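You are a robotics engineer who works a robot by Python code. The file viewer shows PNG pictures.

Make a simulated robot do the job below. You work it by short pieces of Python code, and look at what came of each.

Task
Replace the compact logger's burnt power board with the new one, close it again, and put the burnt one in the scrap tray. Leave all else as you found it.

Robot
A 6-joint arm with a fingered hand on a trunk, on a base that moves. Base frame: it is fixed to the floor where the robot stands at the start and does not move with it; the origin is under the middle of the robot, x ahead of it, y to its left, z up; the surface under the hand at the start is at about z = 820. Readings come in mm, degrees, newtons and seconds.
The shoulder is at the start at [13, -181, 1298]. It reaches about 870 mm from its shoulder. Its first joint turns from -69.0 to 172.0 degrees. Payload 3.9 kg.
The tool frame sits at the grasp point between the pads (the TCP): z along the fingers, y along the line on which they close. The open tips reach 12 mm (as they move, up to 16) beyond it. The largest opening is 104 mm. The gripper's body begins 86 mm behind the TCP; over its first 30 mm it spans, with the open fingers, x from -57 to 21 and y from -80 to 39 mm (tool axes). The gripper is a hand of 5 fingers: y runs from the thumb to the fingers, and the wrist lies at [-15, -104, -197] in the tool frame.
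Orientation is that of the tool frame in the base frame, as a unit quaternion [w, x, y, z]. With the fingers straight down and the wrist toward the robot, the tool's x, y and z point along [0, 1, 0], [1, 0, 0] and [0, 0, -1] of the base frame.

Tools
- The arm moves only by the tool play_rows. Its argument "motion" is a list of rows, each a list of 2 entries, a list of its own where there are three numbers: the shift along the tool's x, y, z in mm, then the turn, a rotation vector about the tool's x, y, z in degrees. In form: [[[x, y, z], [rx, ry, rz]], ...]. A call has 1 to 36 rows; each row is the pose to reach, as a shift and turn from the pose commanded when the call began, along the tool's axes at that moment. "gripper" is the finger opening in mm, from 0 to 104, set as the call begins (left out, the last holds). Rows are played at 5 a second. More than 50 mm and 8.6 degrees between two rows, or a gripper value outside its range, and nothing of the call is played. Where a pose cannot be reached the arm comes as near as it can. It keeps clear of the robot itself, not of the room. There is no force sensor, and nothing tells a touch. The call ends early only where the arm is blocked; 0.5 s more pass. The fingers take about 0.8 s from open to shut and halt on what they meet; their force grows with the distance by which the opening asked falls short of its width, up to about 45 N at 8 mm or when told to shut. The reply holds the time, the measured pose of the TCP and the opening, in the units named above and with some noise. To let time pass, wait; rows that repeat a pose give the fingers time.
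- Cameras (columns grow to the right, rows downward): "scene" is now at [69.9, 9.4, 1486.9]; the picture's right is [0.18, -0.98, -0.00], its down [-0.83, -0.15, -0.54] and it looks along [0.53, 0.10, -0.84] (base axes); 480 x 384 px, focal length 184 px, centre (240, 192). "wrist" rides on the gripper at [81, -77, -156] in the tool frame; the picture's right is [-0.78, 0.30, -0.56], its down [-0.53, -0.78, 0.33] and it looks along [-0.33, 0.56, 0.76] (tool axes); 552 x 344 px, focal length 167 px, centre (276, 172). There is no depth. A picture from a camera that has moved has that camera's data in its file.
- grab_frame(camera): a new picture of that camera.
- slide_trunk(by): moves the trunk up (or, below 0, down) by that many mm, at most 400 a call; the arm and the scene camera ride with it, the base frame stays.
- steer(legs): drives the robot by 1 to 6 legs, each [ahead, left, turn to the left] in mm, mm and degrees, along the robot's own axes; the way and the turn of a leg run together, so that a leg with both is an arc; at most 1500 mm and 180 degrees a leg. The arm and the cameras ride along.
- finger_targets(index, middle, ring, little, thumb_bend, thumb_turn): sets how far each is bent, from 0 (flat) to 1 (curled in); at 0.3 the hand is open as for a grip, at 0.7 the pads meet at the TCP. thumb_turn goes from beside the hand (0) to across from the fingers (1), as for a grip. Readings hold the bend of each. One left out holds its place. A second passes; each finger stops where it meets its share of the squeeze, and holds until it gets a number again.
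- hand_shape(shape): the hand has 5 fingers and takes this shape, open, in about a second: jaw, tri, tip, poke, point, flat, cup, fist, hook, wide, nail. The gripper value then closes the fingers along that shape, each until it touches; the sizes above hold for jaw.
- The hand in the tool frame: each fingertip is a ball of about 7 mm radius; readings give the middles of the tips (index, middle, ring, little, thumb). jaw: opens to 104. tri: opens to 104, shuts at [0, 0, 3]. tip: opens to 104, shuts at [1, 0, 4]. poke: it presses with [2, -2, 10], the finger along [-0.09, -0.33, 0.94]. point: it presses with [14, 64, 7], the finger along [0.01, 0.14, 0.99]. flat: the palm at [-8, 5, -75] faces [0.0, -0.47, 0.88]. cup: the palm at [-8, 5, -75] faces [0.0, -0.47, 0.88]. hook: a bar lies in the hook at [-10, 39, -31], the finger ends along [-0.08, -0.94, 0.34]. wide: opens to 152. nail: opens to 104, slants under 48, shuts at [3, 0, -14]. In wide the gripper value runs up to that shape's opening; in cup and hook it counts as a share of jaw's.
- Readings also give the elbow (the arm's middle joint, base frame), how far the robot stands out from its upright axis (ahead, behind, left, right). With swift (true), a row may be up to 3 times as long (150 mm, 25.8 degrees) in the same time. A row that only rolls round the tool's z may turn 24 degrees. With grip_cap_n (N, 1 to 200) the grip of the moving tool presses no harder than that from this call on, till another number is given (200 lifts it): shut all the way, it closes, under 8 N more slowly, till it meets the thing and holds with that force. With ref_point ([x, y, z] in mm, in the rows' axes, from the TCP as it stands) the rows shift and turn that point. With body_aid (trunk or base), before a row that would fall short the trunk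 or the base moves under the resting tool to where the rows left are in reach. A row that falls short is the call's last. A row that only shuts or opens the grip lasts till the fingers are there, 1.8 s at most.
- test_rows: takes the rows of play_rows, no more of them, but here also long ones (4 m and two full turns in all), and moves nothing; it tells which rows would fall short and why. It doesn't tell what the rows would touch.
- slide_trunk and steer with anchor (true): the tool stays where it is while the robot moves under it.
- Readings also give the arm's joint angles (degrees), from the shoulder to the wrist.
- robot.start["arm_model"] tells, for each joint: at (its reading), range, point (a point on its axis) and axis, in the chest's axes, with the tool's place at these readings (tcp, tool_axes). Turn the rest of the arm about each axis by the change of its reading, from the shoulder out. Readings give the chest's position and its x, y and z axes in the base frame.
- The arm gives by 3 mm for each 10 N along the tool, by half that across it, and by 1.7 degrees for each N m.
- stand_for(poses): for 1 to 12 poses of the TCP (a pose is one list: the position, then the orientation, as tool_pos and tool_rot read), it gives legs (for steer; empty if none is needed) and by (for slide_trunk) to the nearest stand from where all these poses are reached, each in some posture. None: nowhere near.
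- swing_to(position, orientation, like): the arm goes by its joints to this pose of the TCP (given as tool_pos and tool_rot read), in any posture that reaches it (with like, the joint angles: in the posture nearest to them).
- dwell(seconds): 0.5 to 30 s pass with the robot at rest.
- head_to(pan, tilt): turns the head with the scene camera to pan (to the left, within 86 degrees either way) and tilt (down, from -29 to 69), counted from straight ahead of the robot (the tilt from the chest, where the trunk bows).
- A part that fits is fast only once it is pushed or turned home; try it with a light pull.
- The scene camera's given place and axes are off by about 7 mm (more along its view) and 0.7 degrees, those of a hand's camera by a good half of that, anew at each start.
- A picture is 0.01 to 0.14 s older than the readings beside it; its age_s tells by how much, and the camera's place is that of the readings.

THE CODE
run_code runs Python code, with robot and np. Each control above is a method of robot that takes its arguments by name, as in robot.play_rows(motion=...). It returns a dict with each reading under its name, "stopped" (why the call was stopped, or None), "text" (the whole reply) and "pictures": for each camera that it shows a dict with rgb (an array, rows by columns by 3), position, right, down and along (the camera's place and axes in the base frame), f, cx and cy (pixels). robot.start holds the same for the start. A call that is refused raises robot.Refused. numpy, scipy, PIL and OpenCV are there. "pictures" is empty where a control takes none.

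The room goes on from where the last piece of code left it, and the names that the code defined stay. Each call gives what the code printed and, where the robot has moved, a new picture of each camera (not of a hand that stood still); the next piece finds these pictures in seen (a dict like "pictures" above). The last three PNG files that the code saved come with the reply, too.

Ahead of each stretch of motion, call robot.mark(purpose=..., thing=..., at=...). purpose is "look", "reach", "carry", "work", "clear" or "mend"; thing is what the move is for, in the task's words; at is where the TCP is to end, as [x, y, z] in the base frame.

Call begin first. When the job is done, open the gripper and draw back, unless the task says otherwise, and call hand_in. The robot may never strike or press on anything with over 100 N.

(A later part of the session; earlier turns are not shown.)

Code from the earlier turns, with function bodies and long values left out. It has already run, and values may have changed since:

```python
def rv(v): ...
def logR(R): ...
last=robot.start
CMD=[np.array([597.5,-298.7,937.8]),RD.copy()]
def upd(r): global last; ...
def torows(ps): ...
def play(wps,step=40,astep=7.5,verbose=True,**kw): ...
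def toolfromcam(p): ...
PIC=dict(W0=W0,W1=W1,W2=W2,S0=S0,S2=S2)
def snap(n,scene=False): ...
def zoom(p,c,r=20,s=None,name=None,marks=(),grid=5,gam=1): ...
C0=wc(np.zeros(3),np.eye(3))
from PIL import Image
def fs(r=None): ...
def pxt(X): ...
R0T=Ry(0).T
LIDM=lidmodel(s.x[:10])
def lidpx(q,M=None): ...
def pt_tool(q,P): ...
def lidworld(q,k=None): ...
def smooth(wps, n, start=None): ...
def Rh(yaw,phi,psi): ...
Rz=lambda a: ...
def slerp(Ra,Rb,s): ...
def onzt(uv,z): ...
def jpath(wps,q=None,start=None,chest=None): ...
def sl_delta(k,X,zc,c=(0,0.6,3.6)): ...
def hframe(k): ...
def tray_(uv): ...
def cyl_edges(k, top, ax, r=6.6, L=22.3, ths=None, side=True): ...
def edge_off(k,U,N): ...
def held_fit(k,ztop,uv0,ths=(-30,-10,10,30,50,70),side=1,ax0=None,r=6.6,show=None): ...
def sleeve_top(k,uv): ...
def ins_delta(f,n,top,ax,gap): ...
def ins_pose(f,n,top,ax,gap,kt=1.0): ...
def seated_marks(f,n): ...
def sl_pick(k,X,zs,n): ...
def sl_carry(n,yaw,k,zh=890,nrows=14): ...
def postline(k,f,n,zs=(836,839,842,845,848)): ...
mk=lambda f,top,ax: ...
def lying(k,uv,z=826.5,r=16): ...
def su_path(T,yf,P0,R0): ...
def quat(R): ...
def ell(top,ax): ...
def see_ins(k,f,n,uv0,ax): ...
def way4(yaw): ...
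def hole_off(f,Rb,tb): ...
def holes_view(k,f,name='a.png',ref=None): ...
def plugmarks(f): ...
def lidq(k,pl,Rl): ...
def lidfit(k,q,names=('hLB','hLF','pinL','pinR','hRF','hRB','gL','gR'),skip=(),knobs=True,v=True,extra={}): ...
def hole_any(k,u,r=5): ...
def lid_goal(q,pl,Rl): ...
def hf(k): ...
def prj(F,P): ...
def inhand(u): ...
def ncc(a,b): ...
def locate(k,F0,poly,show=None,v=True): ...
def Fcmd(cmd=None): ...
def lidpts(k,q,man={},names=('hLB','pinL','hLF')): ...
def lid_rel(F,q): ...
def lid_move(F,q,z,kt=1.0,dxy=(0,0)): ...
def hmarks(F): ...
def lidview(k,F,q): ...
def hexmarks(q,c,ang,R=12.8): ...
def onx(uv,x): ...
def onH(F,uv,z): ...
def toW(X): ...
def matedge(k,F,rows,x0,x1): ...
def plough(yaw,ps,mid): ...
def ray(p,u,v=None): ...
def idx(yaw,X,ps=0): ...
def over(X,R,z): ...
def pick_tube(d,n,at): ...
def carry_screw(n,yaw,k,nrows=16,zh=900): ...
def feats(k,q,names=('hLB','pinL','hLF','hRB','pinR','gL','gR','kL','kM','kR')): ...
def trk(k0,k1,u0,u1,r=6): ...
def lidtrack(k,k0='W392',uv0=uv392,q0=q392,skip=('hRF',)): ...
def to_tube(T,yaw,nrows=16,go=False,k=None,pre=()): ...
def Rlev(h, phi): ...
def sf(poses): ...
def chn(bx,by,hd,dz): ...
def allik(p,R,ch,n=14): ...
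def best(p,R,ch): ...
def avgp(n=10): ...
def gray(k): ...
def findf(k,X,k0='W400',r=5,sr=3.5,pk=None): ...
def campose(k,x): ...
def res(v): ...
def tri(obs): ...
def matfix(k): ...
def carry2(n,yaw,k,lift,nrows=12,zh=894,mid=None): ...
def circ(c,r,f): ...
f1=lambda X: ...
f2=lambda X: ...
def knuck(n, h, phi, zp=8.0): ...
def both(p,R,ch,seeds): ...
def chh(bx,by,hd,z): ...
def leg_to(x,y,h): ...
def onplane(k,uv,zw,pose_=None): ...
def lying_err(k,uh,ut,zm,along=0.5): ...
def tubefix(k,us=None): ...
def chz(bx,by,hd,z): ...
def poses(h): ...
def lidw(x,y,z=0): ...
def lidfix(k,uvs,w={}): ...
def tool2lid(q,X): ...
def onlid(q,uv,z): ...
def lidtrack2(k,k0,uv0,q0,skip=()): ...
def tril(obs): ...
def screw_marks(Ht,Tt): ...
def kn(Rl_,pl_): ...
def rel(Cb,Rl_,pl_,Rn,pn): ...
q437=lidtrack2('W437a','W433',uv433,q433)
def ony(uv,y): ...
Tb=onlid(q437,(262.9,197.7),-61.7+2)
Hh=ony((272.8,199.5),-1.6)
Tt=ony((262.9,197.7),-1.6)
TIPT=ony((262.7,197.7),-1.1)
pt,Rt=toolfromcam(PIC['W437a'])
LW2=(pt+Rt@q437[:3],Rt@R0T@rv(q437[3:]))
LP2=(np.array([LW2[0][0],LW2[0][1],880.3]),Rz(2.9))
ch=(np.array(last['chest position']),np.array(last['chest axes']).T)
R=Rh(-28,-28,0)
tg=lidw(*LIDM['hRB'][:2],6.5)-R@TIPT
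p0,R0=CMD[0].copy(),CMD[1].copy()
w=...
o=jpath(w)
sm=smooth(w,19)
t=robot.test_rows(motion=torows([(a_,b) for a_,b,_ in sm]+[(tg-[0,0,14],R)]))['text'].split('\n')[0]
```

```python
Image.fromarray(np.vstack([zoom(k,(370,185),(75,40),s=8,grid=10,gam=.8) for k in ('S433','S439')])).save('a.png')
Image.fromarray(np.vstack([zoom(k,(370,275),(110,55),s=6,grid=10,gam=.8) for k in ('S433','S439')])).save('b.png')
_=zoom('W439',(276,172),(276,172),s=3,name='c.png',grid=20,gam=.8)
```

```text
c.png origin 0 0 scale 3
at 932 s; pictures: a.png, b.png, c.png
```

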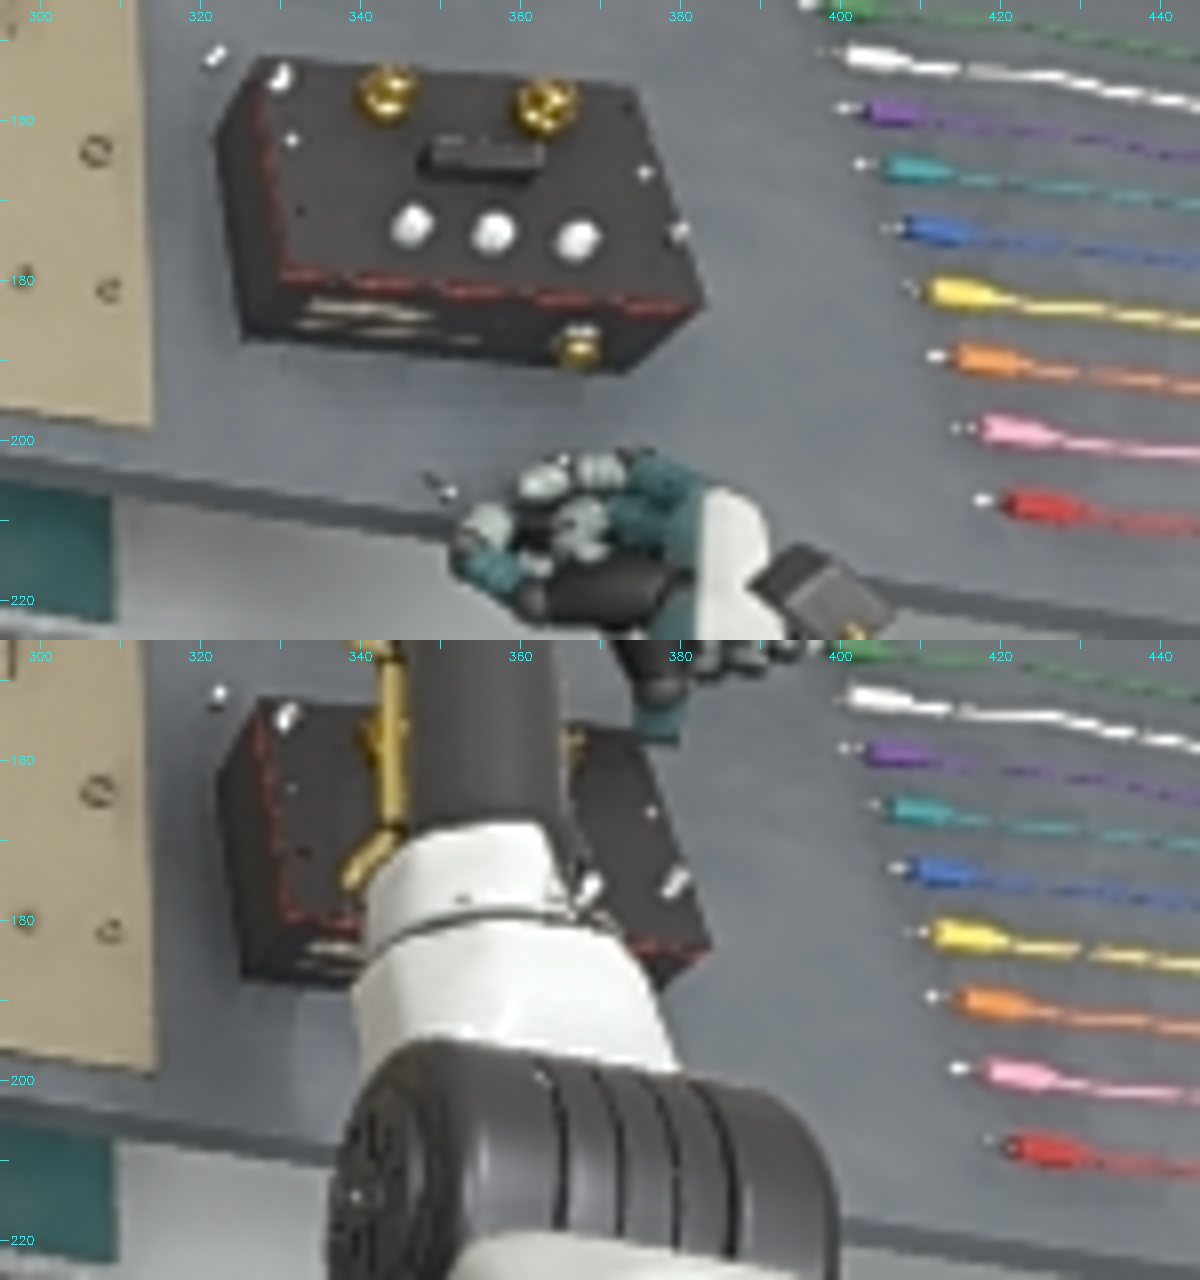

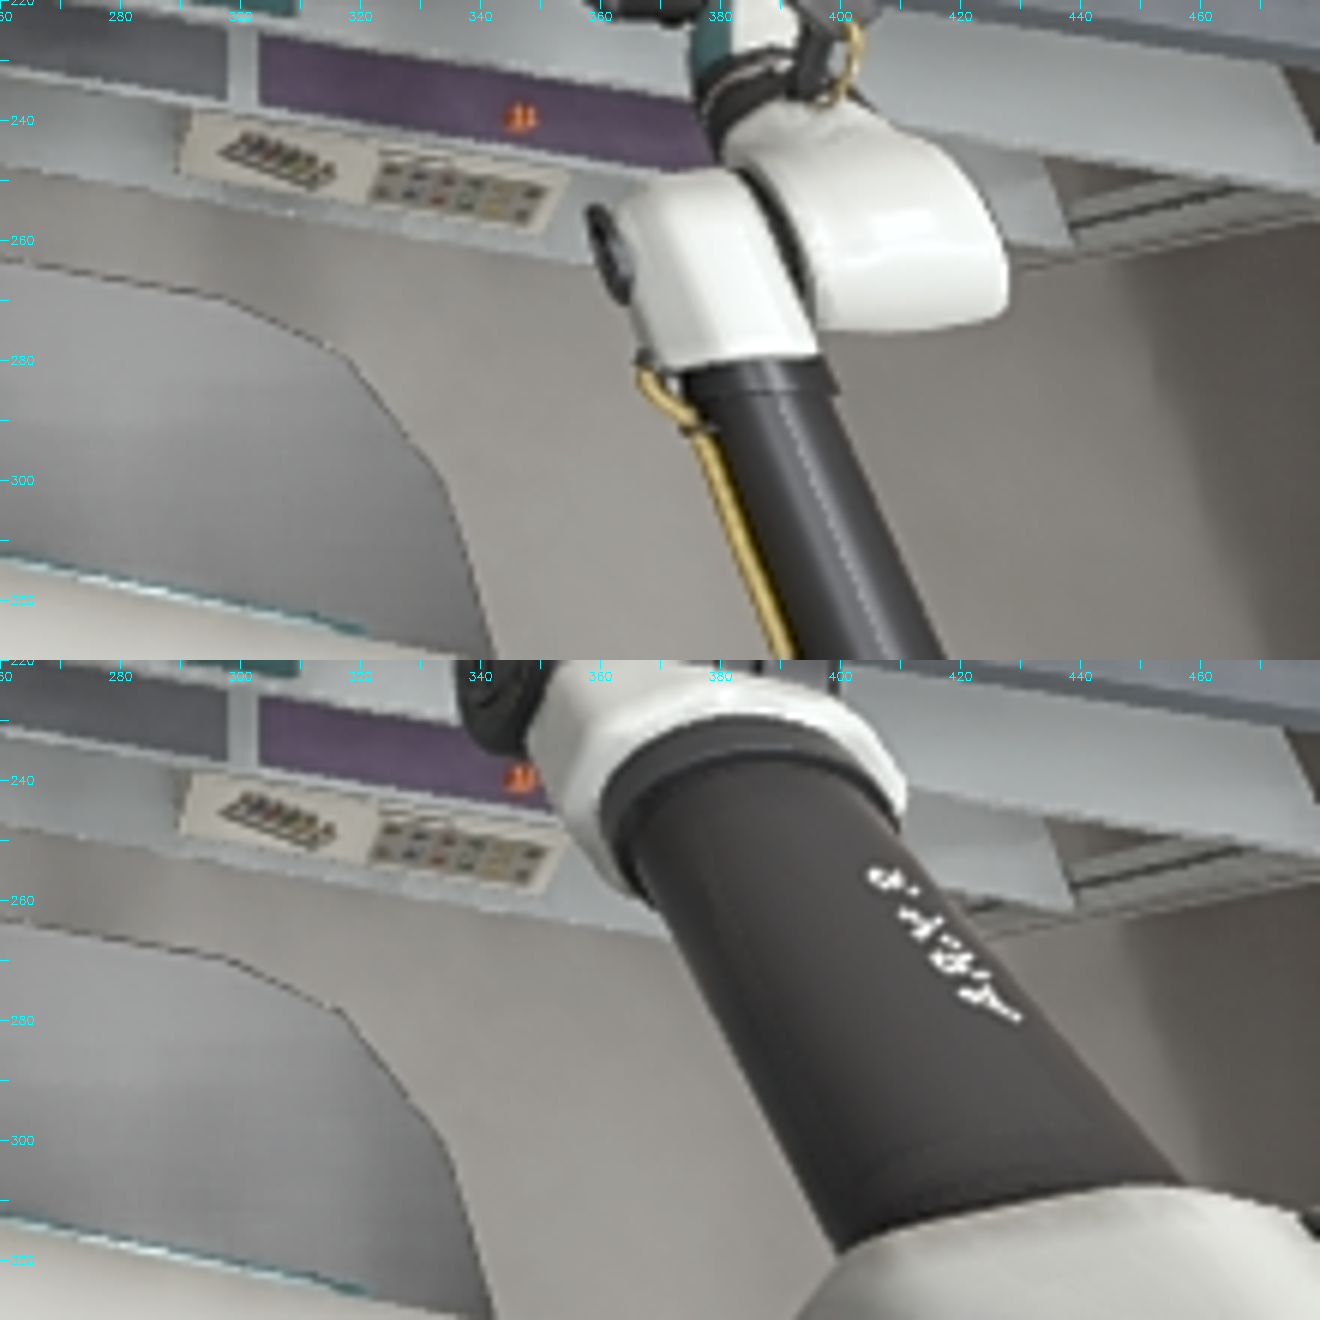

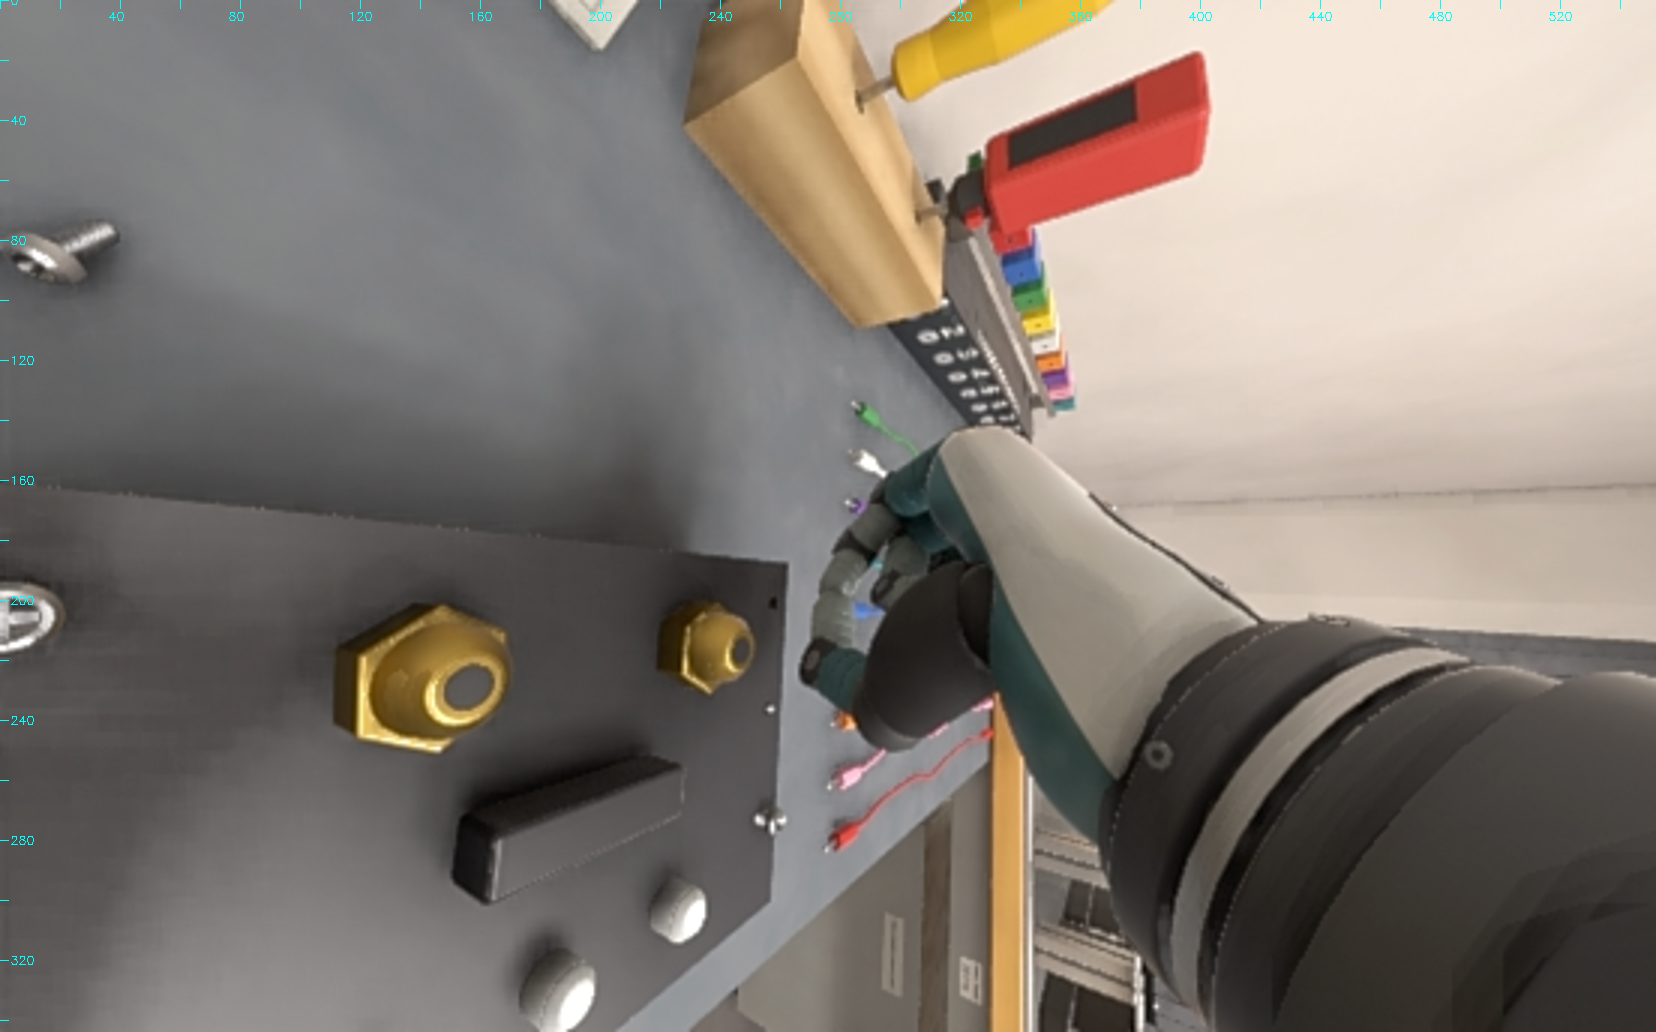

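```python
_=zoom('W439',(279,200),(16,14),name='c.png',gam=.6)
R=Rh(0,0,0); w=[(CMD[0]+[-6,-3,22],slerp(CMD[1],R,.2)),(np.array([470,-215,940.]),slerp(CMD[1],R,.7)),(np.array([440,-215,945.]),R)]
sm=smooth(w,10); t=robot.test_rows(motion=torows([(a_,b) for a_,b,_ in sm]))['text'].split('\n')[0]; print(t,[x[1] for x in jpath(w)[::3]])
if t.startswith('every'):
    robot.mark(purpose='mend',thing='screw',at=[440,-215,945])
    play(sm,astep=8.4); fs(); snap('440',True)
    _=zoom('W440',(276,172),(276,172),s=3,name='a.png',grid=20,gam=.8)
    _=zoom('S440',(360,215),(110,85),s=6,grid=10,gam=.8,name='b.png')
```

```text
c.png origin 263 186 scale 35
every row is in reach [[49, 7, 52, -29, -72, 15], [41, 15, 73, -6, -80, 3], [32, 28, 89, 23, -84, 1]]
t 934.5 stop None pos [ 441.8 -213.2  945.7] err [1.8 1.8 0.7] rerr [0.1 0.1 0. ] w 0.0 q [29.2, 33.7, 0.0, 93.3, 33.4, -83.2, 1.7]
t 934.5 p [441.8, -213.2, 945.7] w 0.0 bend [0.76, 0.95, 0.97, 0.98, 0.5, 1.0] I [  3.7   4.  -14. ] M [ -8.6  -3.5 -50.8] T [  2.2  -8.2 -15. ]
a.png origin 0 0 scale 3
b.png origin 250 130 scale 6
at 935 s; pictures: scene, wrist, c.png, a.png, b.png
```

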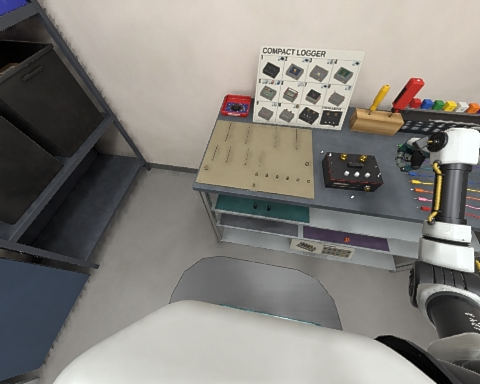

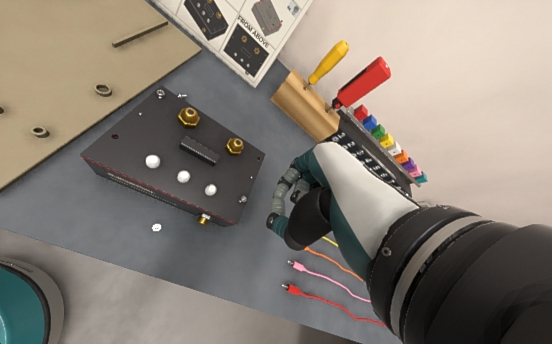

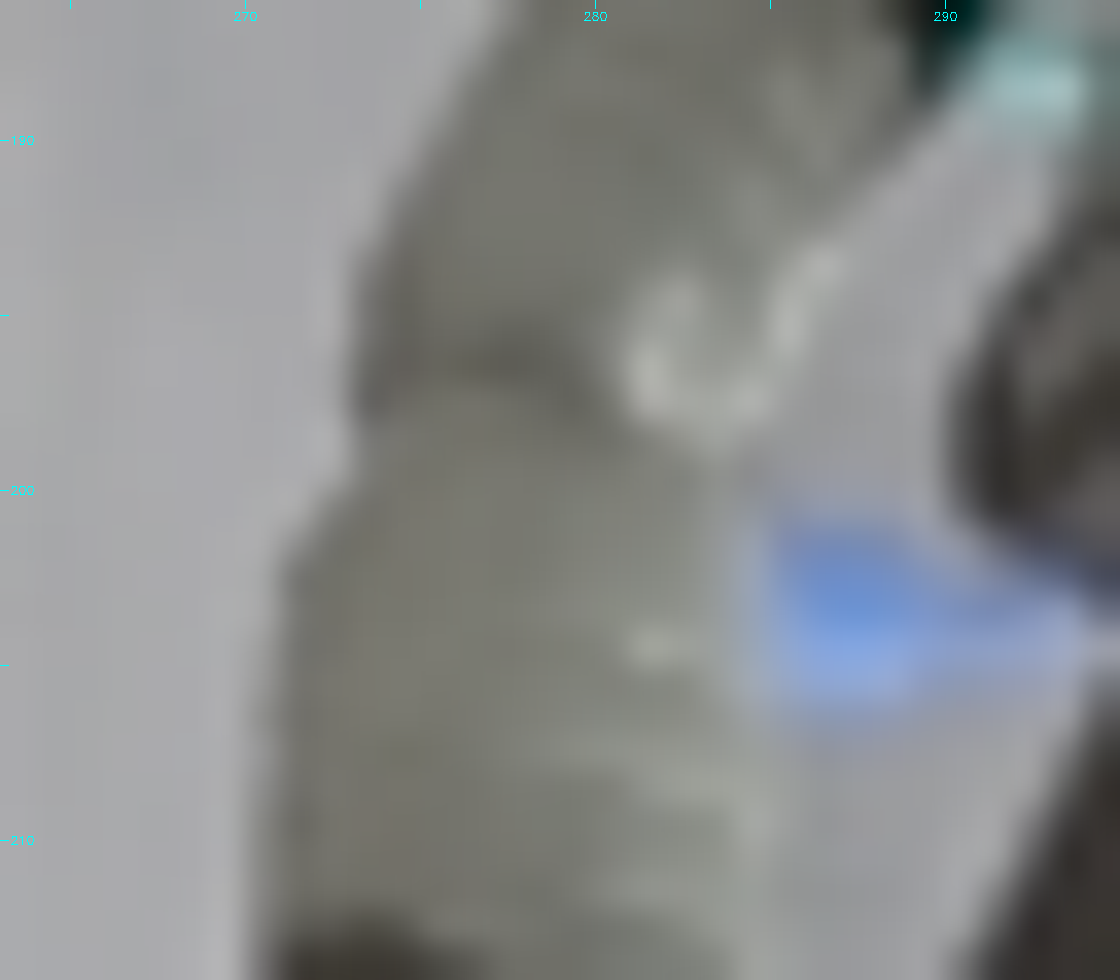

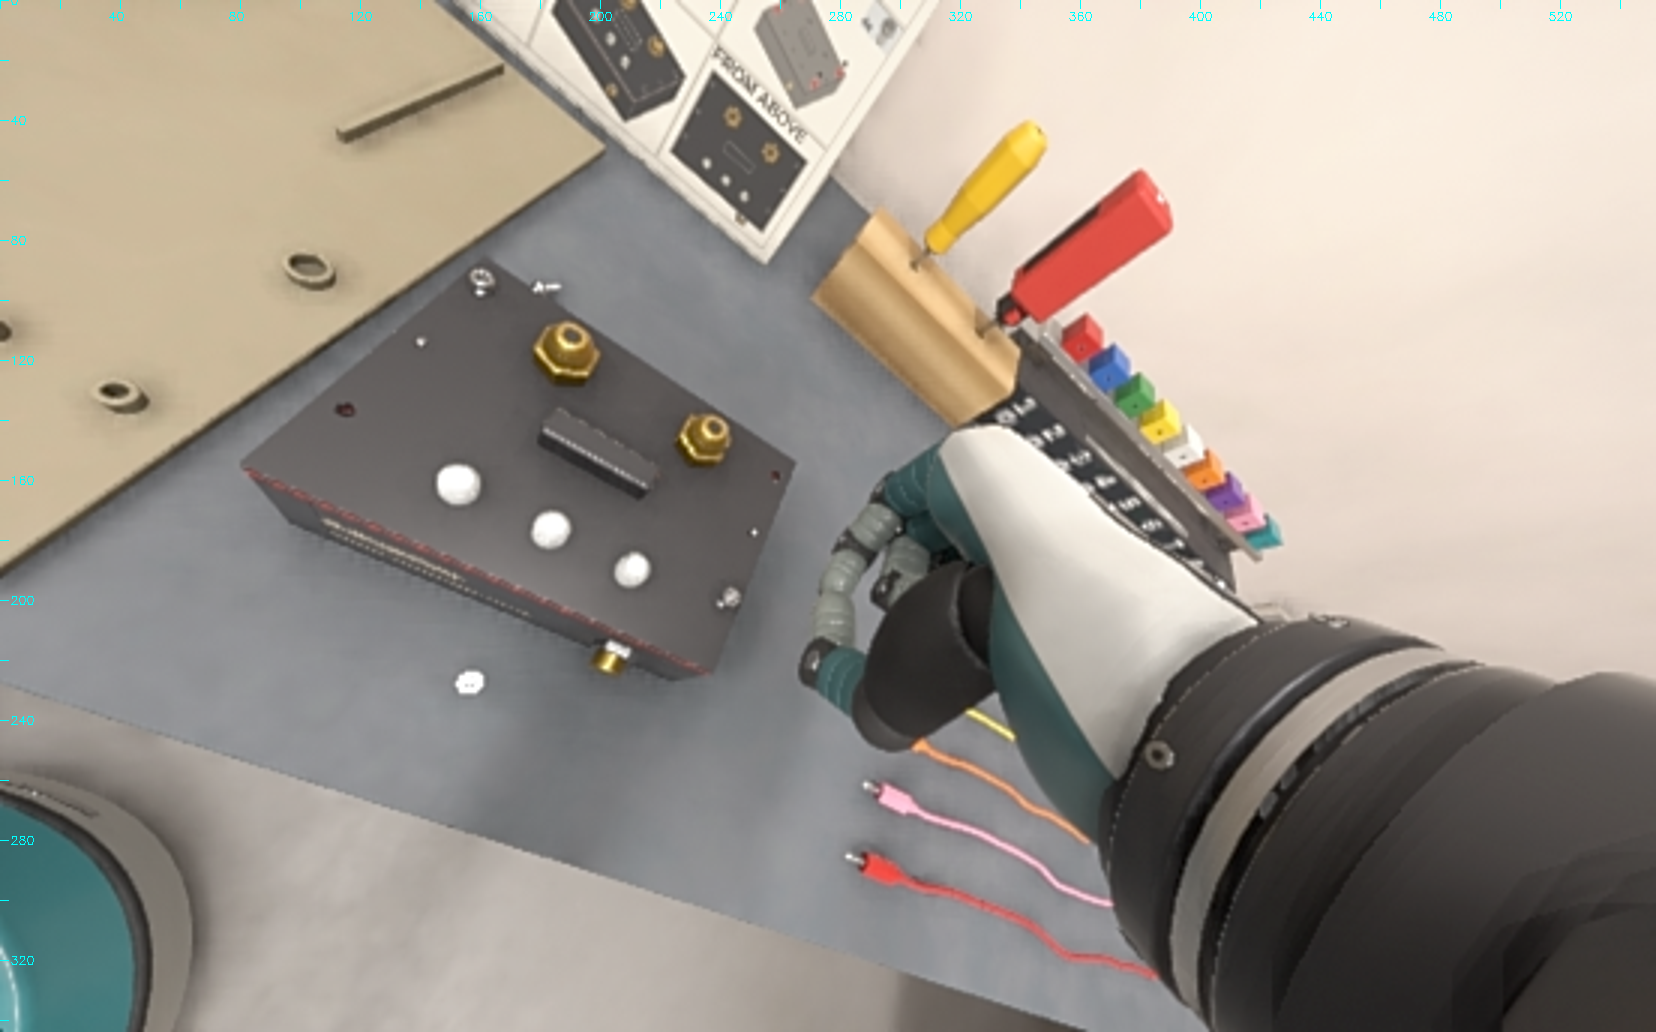

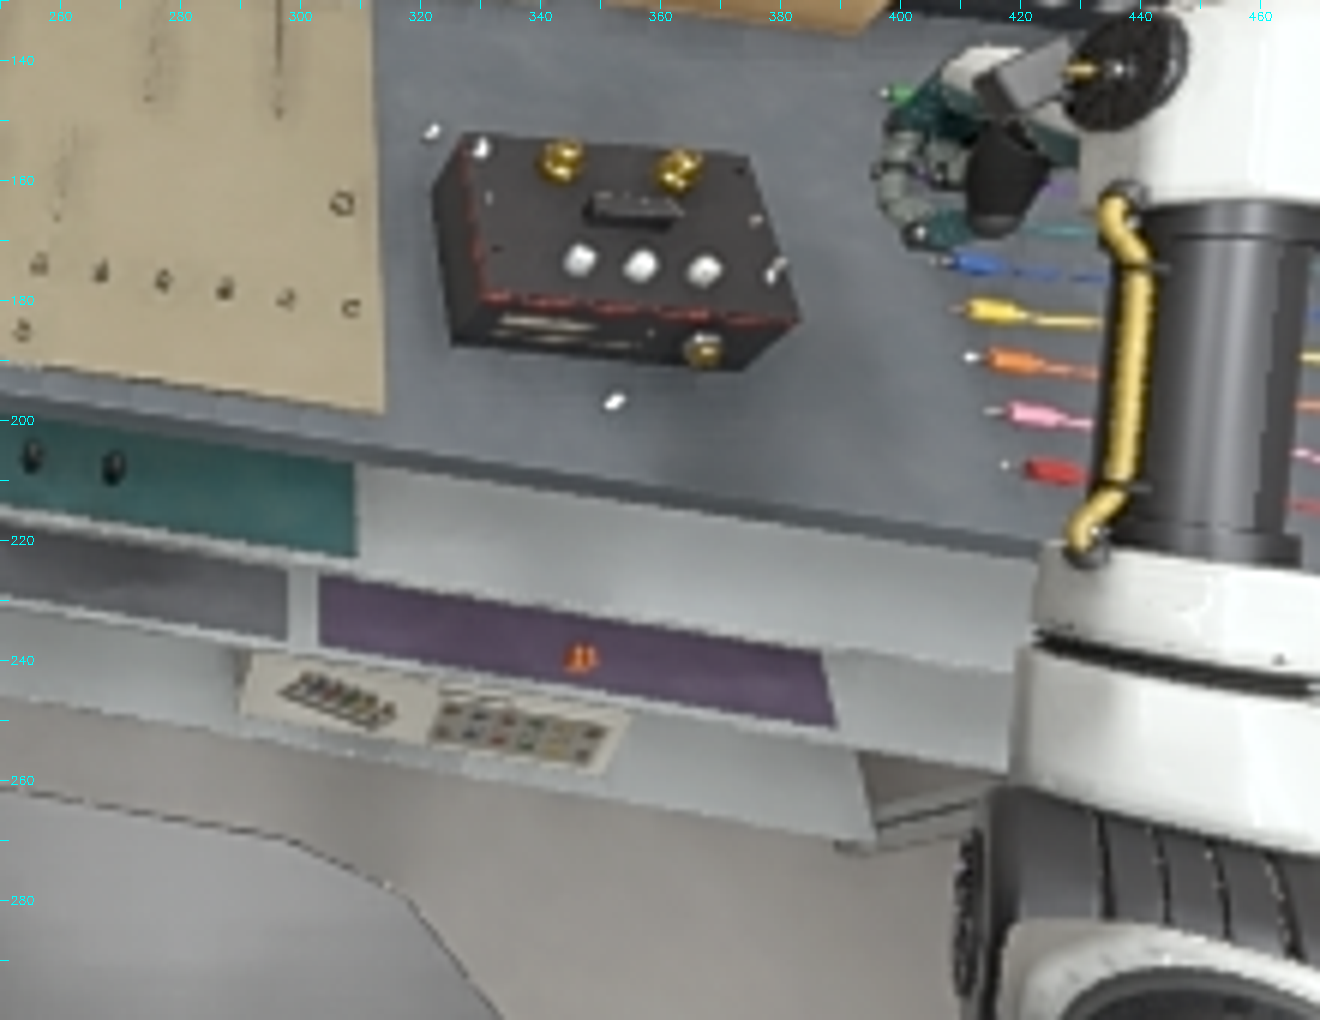

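```python
uv440={'hLF':(115,136.5),'pinLt':(140.3,114),'sLB':(160.5,92.7),'cLB':(162.3,85),'cLF':(80.5,154.7),'hRB':(258.7,158.7),'cRB':(265.3,153.7),'pinRt':(251.5,177.5),'cRF':(238.3,223.5),'kL':(152.8,161.5),'kM':(183.7,176.7),'kR':(210.7,190),'gL':(191,111.7),'gR':(238.5,142.3)}
q440=lidfix('W440',uv440); pl,Rl=lidworld(q440,'W440'); LP2=(pl.copy(),Rz(logR(Rl)[2]))
SA=onlid(q440,(156,227.7),-61.7+2); print(SA,lidw(*SA))
_=zoom('W440',(157,227),10,name='a.png',gam=2.,marks=[pxt(pt_tool(q440,SA+[0,0,z]))[0] for z in (-2,1,13)])
robot.mark(purpose='mend',thing='screw',at=CMD[0].round(1).tolist())
upd(robot.hand_shape(shape='tip')); fs(); print(last['fingertips'])
```

```text
W440 {'hLF': 0.6, 'pinLt': 0.3, 'sLB': 0.4, 'cLB': 0.8, 'cLF': 0.2, 'hRB': 0.4, 'cRB': 0.3, 'pinRt': 0.5, 'cRF': 0.3, 'kL': 0.5, 'kM': 0.3, 'kR': 0.5, 'gL': 0.2, 'gR': 0.1} rot [ 0.1 -0.   0. ]
  lid world [ 475.9 -113.7  881.4] [ 0.1 -0.   2.9] corner z {'cLF': 881.5, 'cRF': 881.3, 'cLB': 881.5, 'cRB': 881.3}
[-98.65  -2.97 -59.7 ] [ 377.54 -121.7   821.69]
a.png origin 147 217 scale 50
t 935.4 p [441.8, -213.6, 945.6] w 92.3 bend [0.31, 0.93, 0.96, 0.97, 0.35, 0.98] I [-0.6 56.9  2.7] M [ -7.6  -3.9 -47. ] T [  1.3 -58.2   2.5]
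[[-0.6, 56.9, 2.7], [-7.6, -3.9, -47.0], [-24.2, -6.7, -55.6], [-37.8, -6.9, -63.5], [1.3, -58.2, 2.5]]
at 935 s; pictures: scene, wrist, a.png
```

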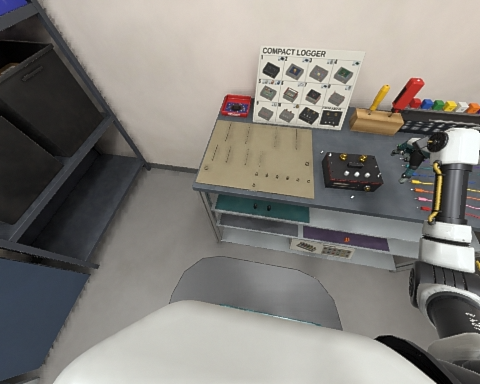

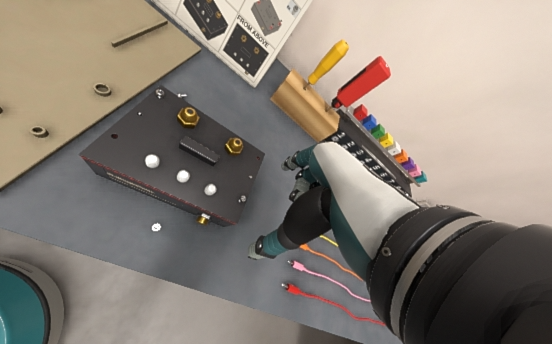

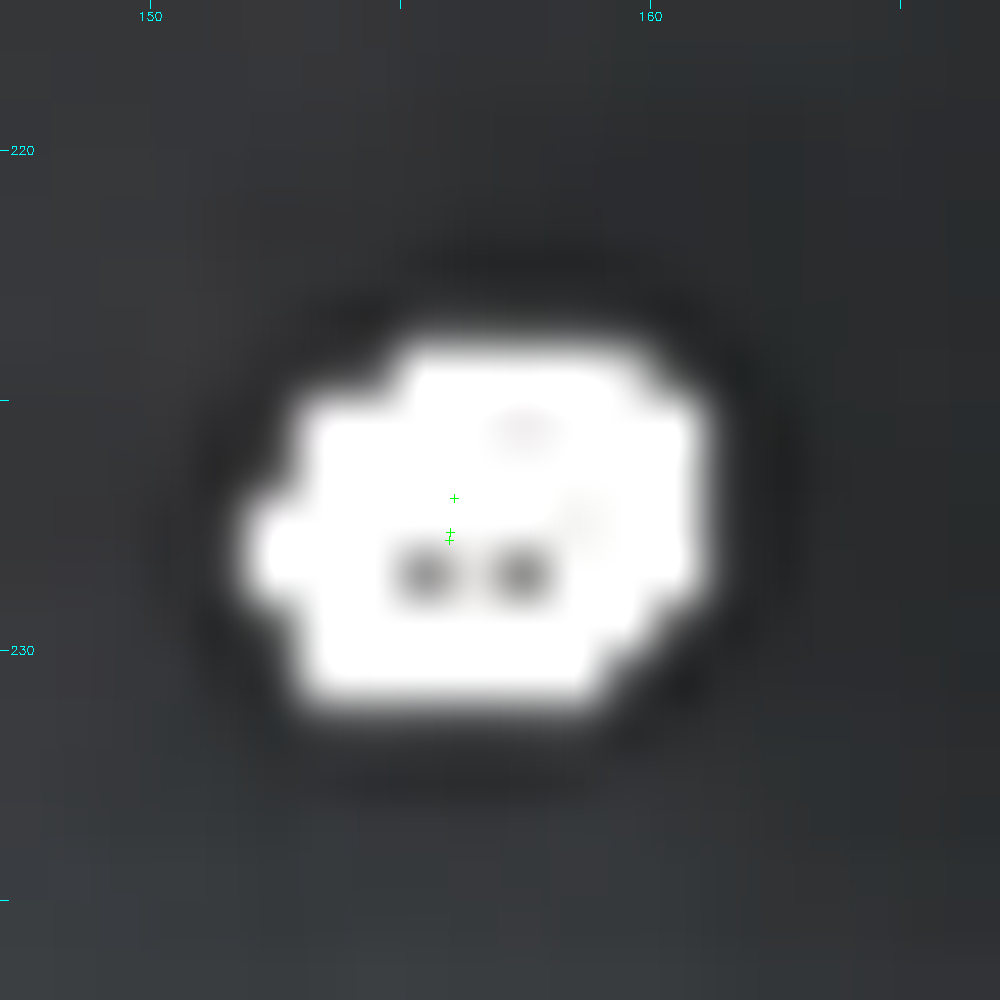

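```python
SA=onlid(q440,(156.7,227.5),-61.7+3); SAw=lidw(SA[0],SA[1],-61.7); print(SAw)
hA=30; fA=np.array([np.cos(np.radians(hA)),np.sin(np.radians(hA)),0]); Rg=Rh(hA-90,47,0); BM=np.array([1.,0,4])
pre=np.r_[SAw[:2],820+14.5]-fA*15-Rg@BM
w=[(np.array([400,-190,935.]),slerp(CMD[1],Rg,.35)),(np.array([360,-145,890.]),slerp(CMD[1],Rg,.8)),(pre+[-3,-2,16],Rg),(pre,Rg)]
o=jpath(w); print([x[1] for x in o[::3]+o[-1:]],min(x[2] for x in o))
sm=smooth(w,16); t=robot.test_rows(motion=torows([(a_,b) for a_,b,_ in sm]+[(pre+fA*20-[0,0,7],Rg)]))['text'].split('\n')[0]; print(t)
if t.startswith('every'):
    robot.mark(purpose='mend',thing='screw',at=(pre+fA*20).round(1).tolist())
    play(sm,astep=8.4,gripper=0,grip_cap_n=5); fs(); print(last['fingertips']); snap('441',True)
    qq=lidq('W441',*LP2); U=lidpx(qq)
    _=zoom('W441',(235,165),(85,75),name='a.png',grid=10,marks=[U[n] for n in U],gam=.8)
    _=zoom('W441',(266,202),(18,16),name='b.png',marks=[pxt(pt_tool(qq,[SA[0],SA[1],-61.7+z]))[0] for z in (0,15)],gam=.9)
```

```text
[ 378.01 -122.3   819.69]
[[25, 36, 97, 35, -80, 9], [13, 42, 107, 35, -70, 32], [1, 43, 113, 27, -61, 55], [-8, 36, 117, 12, -55, 76], [-11, 25, 114, -2, -48, 89], [-11, 20, 108, -8, -43, 93]] (49, 'bench', 13)
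every row is in reach
t 940.1 stop None pos [ 362.5 -132.9  837.5] err [ 0.6 -1.3  1. ] rerr [-0.3  0.1 -0.2] w 38.0 q [-10.4, 19.5, 0.0, 109.0, -8.1, -44.1, 93.2]
t 940.1 p [362.5, -132.9, 837.5] w 38.0 bend [0.58, 0.93, 0.95, 0.96, 0.52, 1.0] I [ 0.9 20.8  4. ] M [ -9.   -4.5 -46.7] T [ -0.2 -32.8   2.8]
[[0.9, 20.8, 4.0], [-9.0, -4.5, -46.7], [-24.6, -6.6, -55.5], [-36.5, -7.6, -62.7], [-0.2, -32.8, 2.8]]
a.png origin 150 90 scale 6
b.png origin 248 186 scale 31
at 941 s; pictures: scene, wrist, a.png, b.png
```

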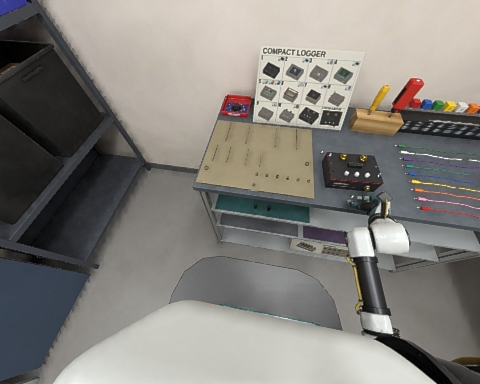

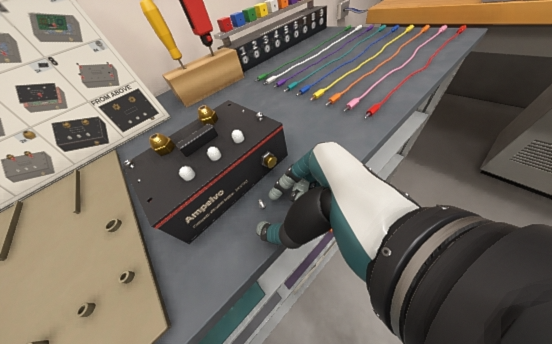

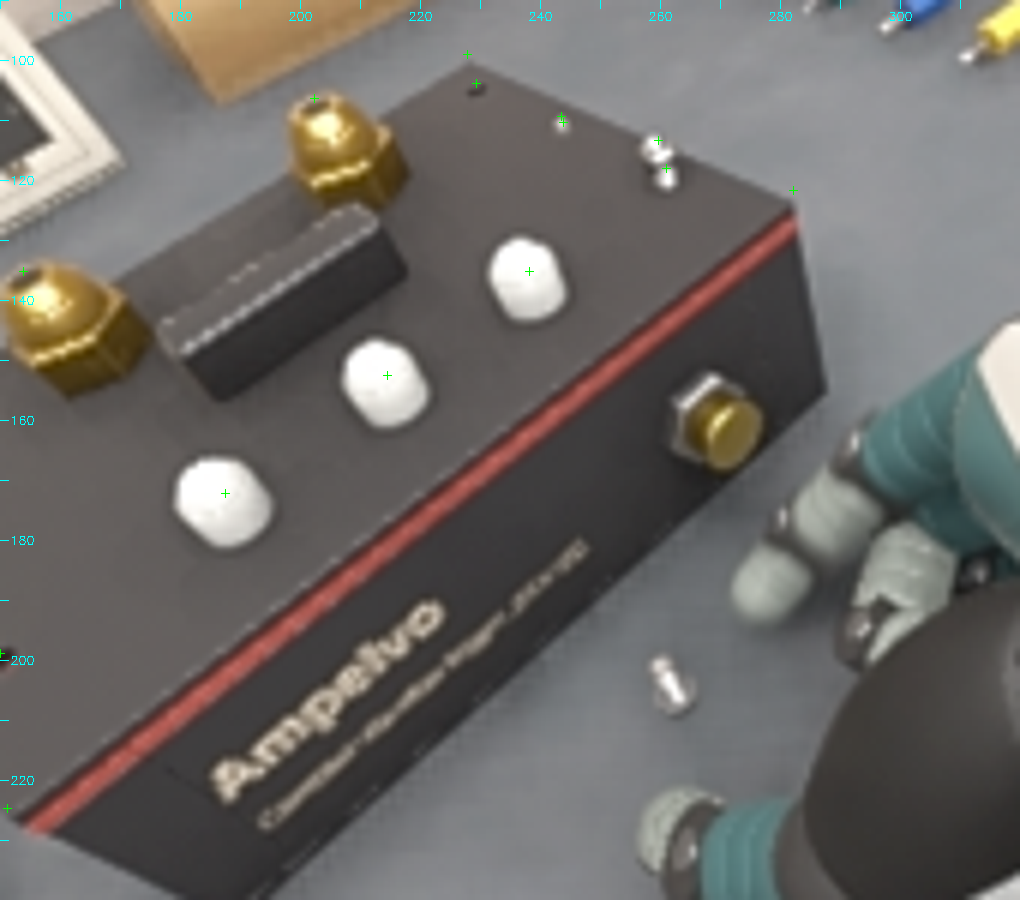

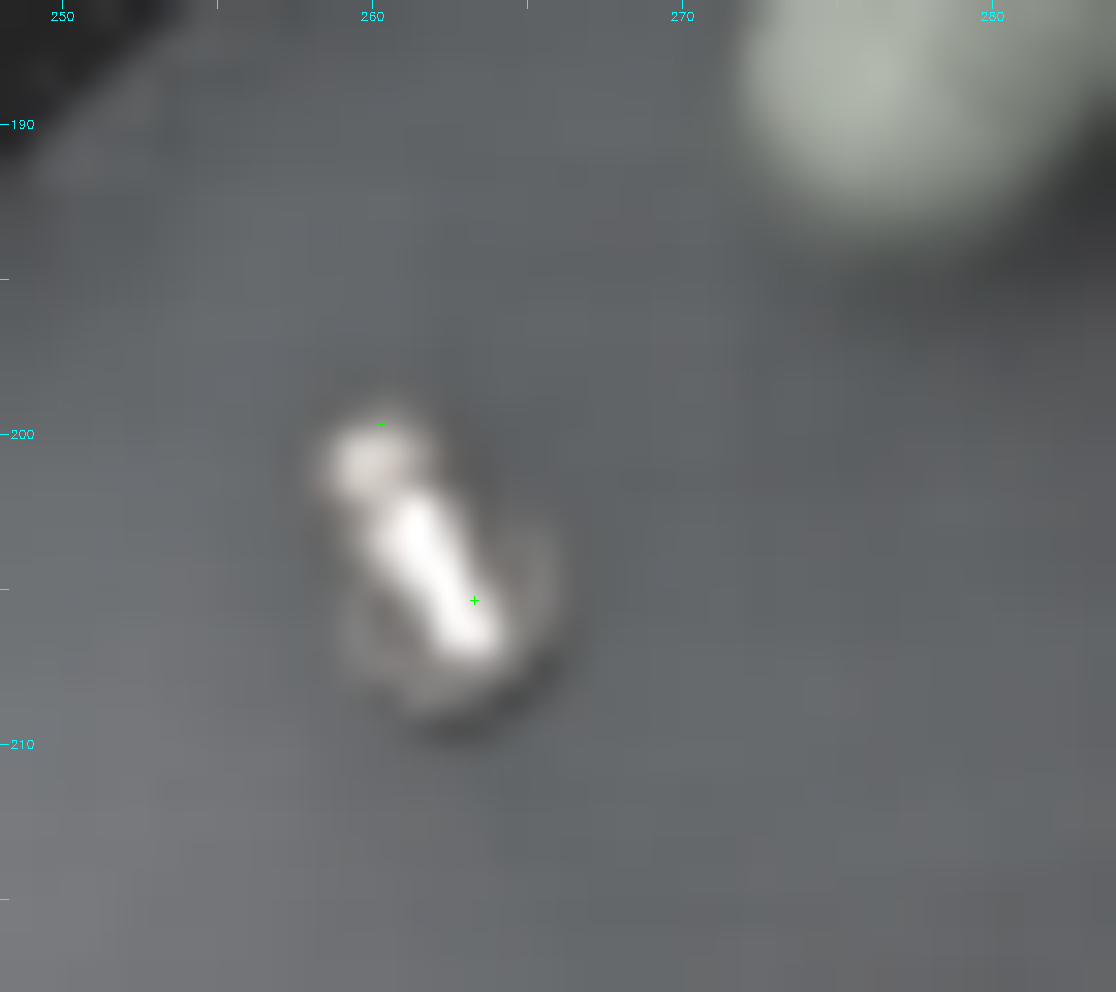

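```python
import inspect
snap('442',True)
r=upd(robot.grab_frame(camera='wrist')); print(r['text'][:1500])
zoom('W442',(276,190),(70,55),name='a.png')
Image.fromarray(PIC['W442']['rgb']).resize((1104,688),Image.BICUBIC).save('b.png')
```

```text
taken
a.png origin 206 135 scale 9
at 942 s; pictures: a.png, b.png
```

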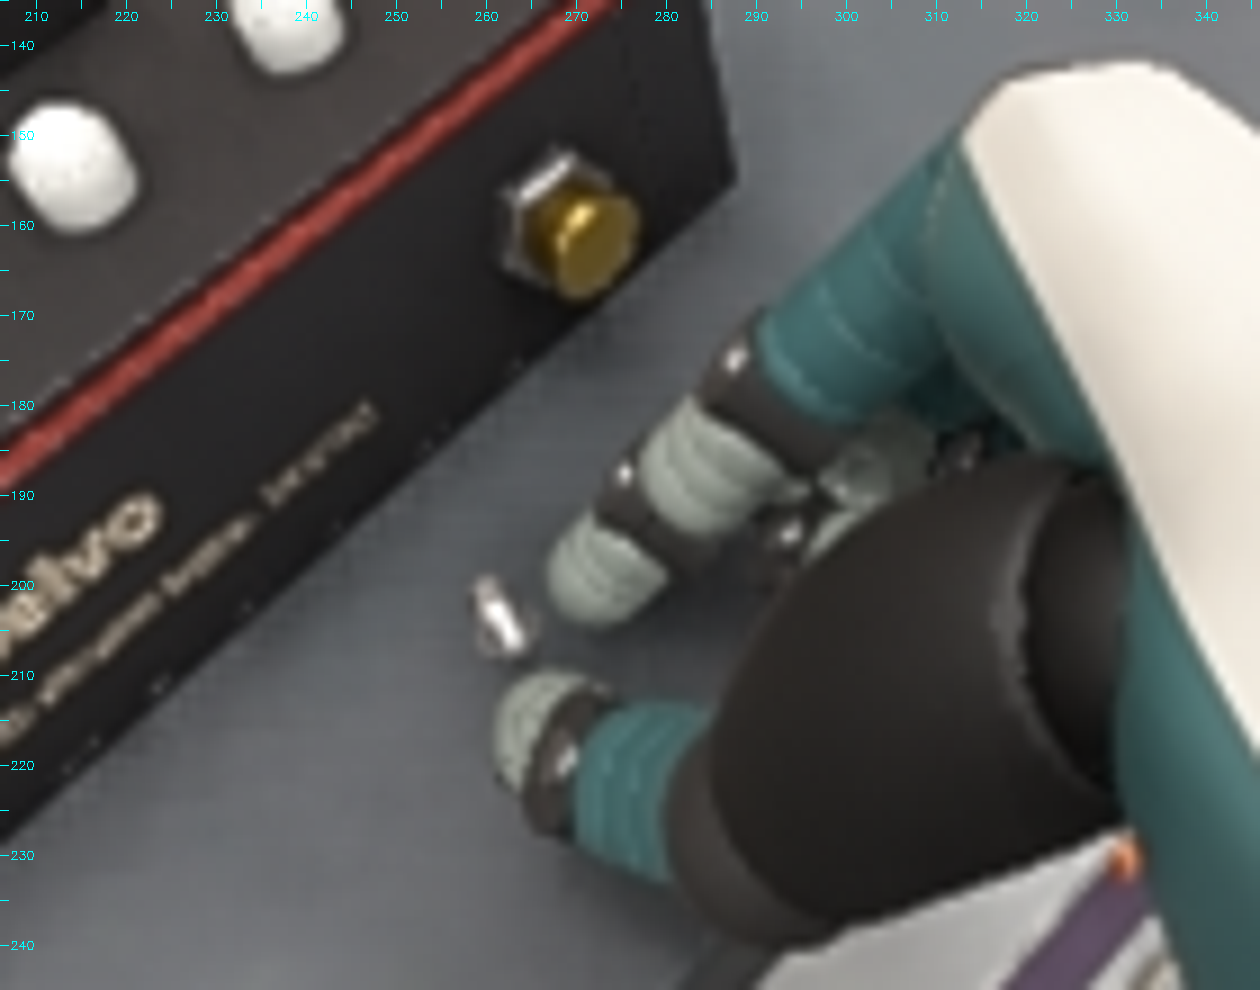

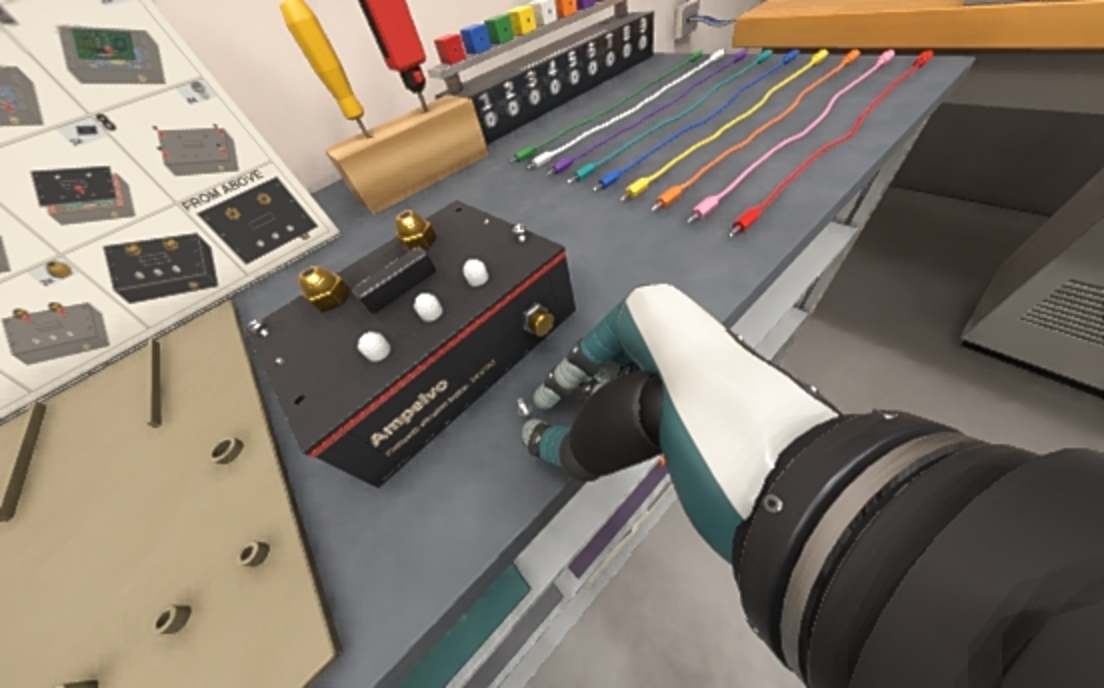

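```python
print(fA,CMD[0])
p0=CMD[0].copy(); Rg=CMD[1].copy()
robot.mark(purpose="mend", thing="screw", at=(p0+fA*22).round(1).tolist())
w=[(p0+fA*s+[0,0,z],Rg,60) for s,z in ((4,-.5),(8,-1),(11,-1),(14,-1),(16.5,-1),(19,-1),(21,-1),(22.5,-1),(20,0),(14,2),(8,3))]
t=robot.test_rows(motion=torows([(a,b) for a,b,_ in w]))['text']; print(t.split('\n')[0])
if t.startswith('every'):
    play(w,gripper=0,grip_cap_n=5); fs(); snap('443')
    zoom('W443',(266,200),(35,28),name='a.png',gam=.8)
```

```text
[0.87 0.5  0.  ] [ 361.89 -131.61  836.5 ]
every row is in reach
t 944.5 stop None pos [ 370.2 -127.5  839.9] err [1.4 0.1 0.4] rerr [-0.1  0.1 -0.1] w 0.1 q [-8.9, 18.1, 0.0, 108.5, -8.1, -45.0, 91.7]
t 944.5 p [370.2, -127.5, 839.9] w 0.1 bend [0.7, 0.95, 0.97, 0.98, 0.7, 1.0] I [2.2 1.  3.3] M [ -8.6  -3.4 -49.4] T [-0.2 -7.5  4.3]
a.png origin 231 172 scale 17
at 945 s; pictures: scene, wrist, a.png
```

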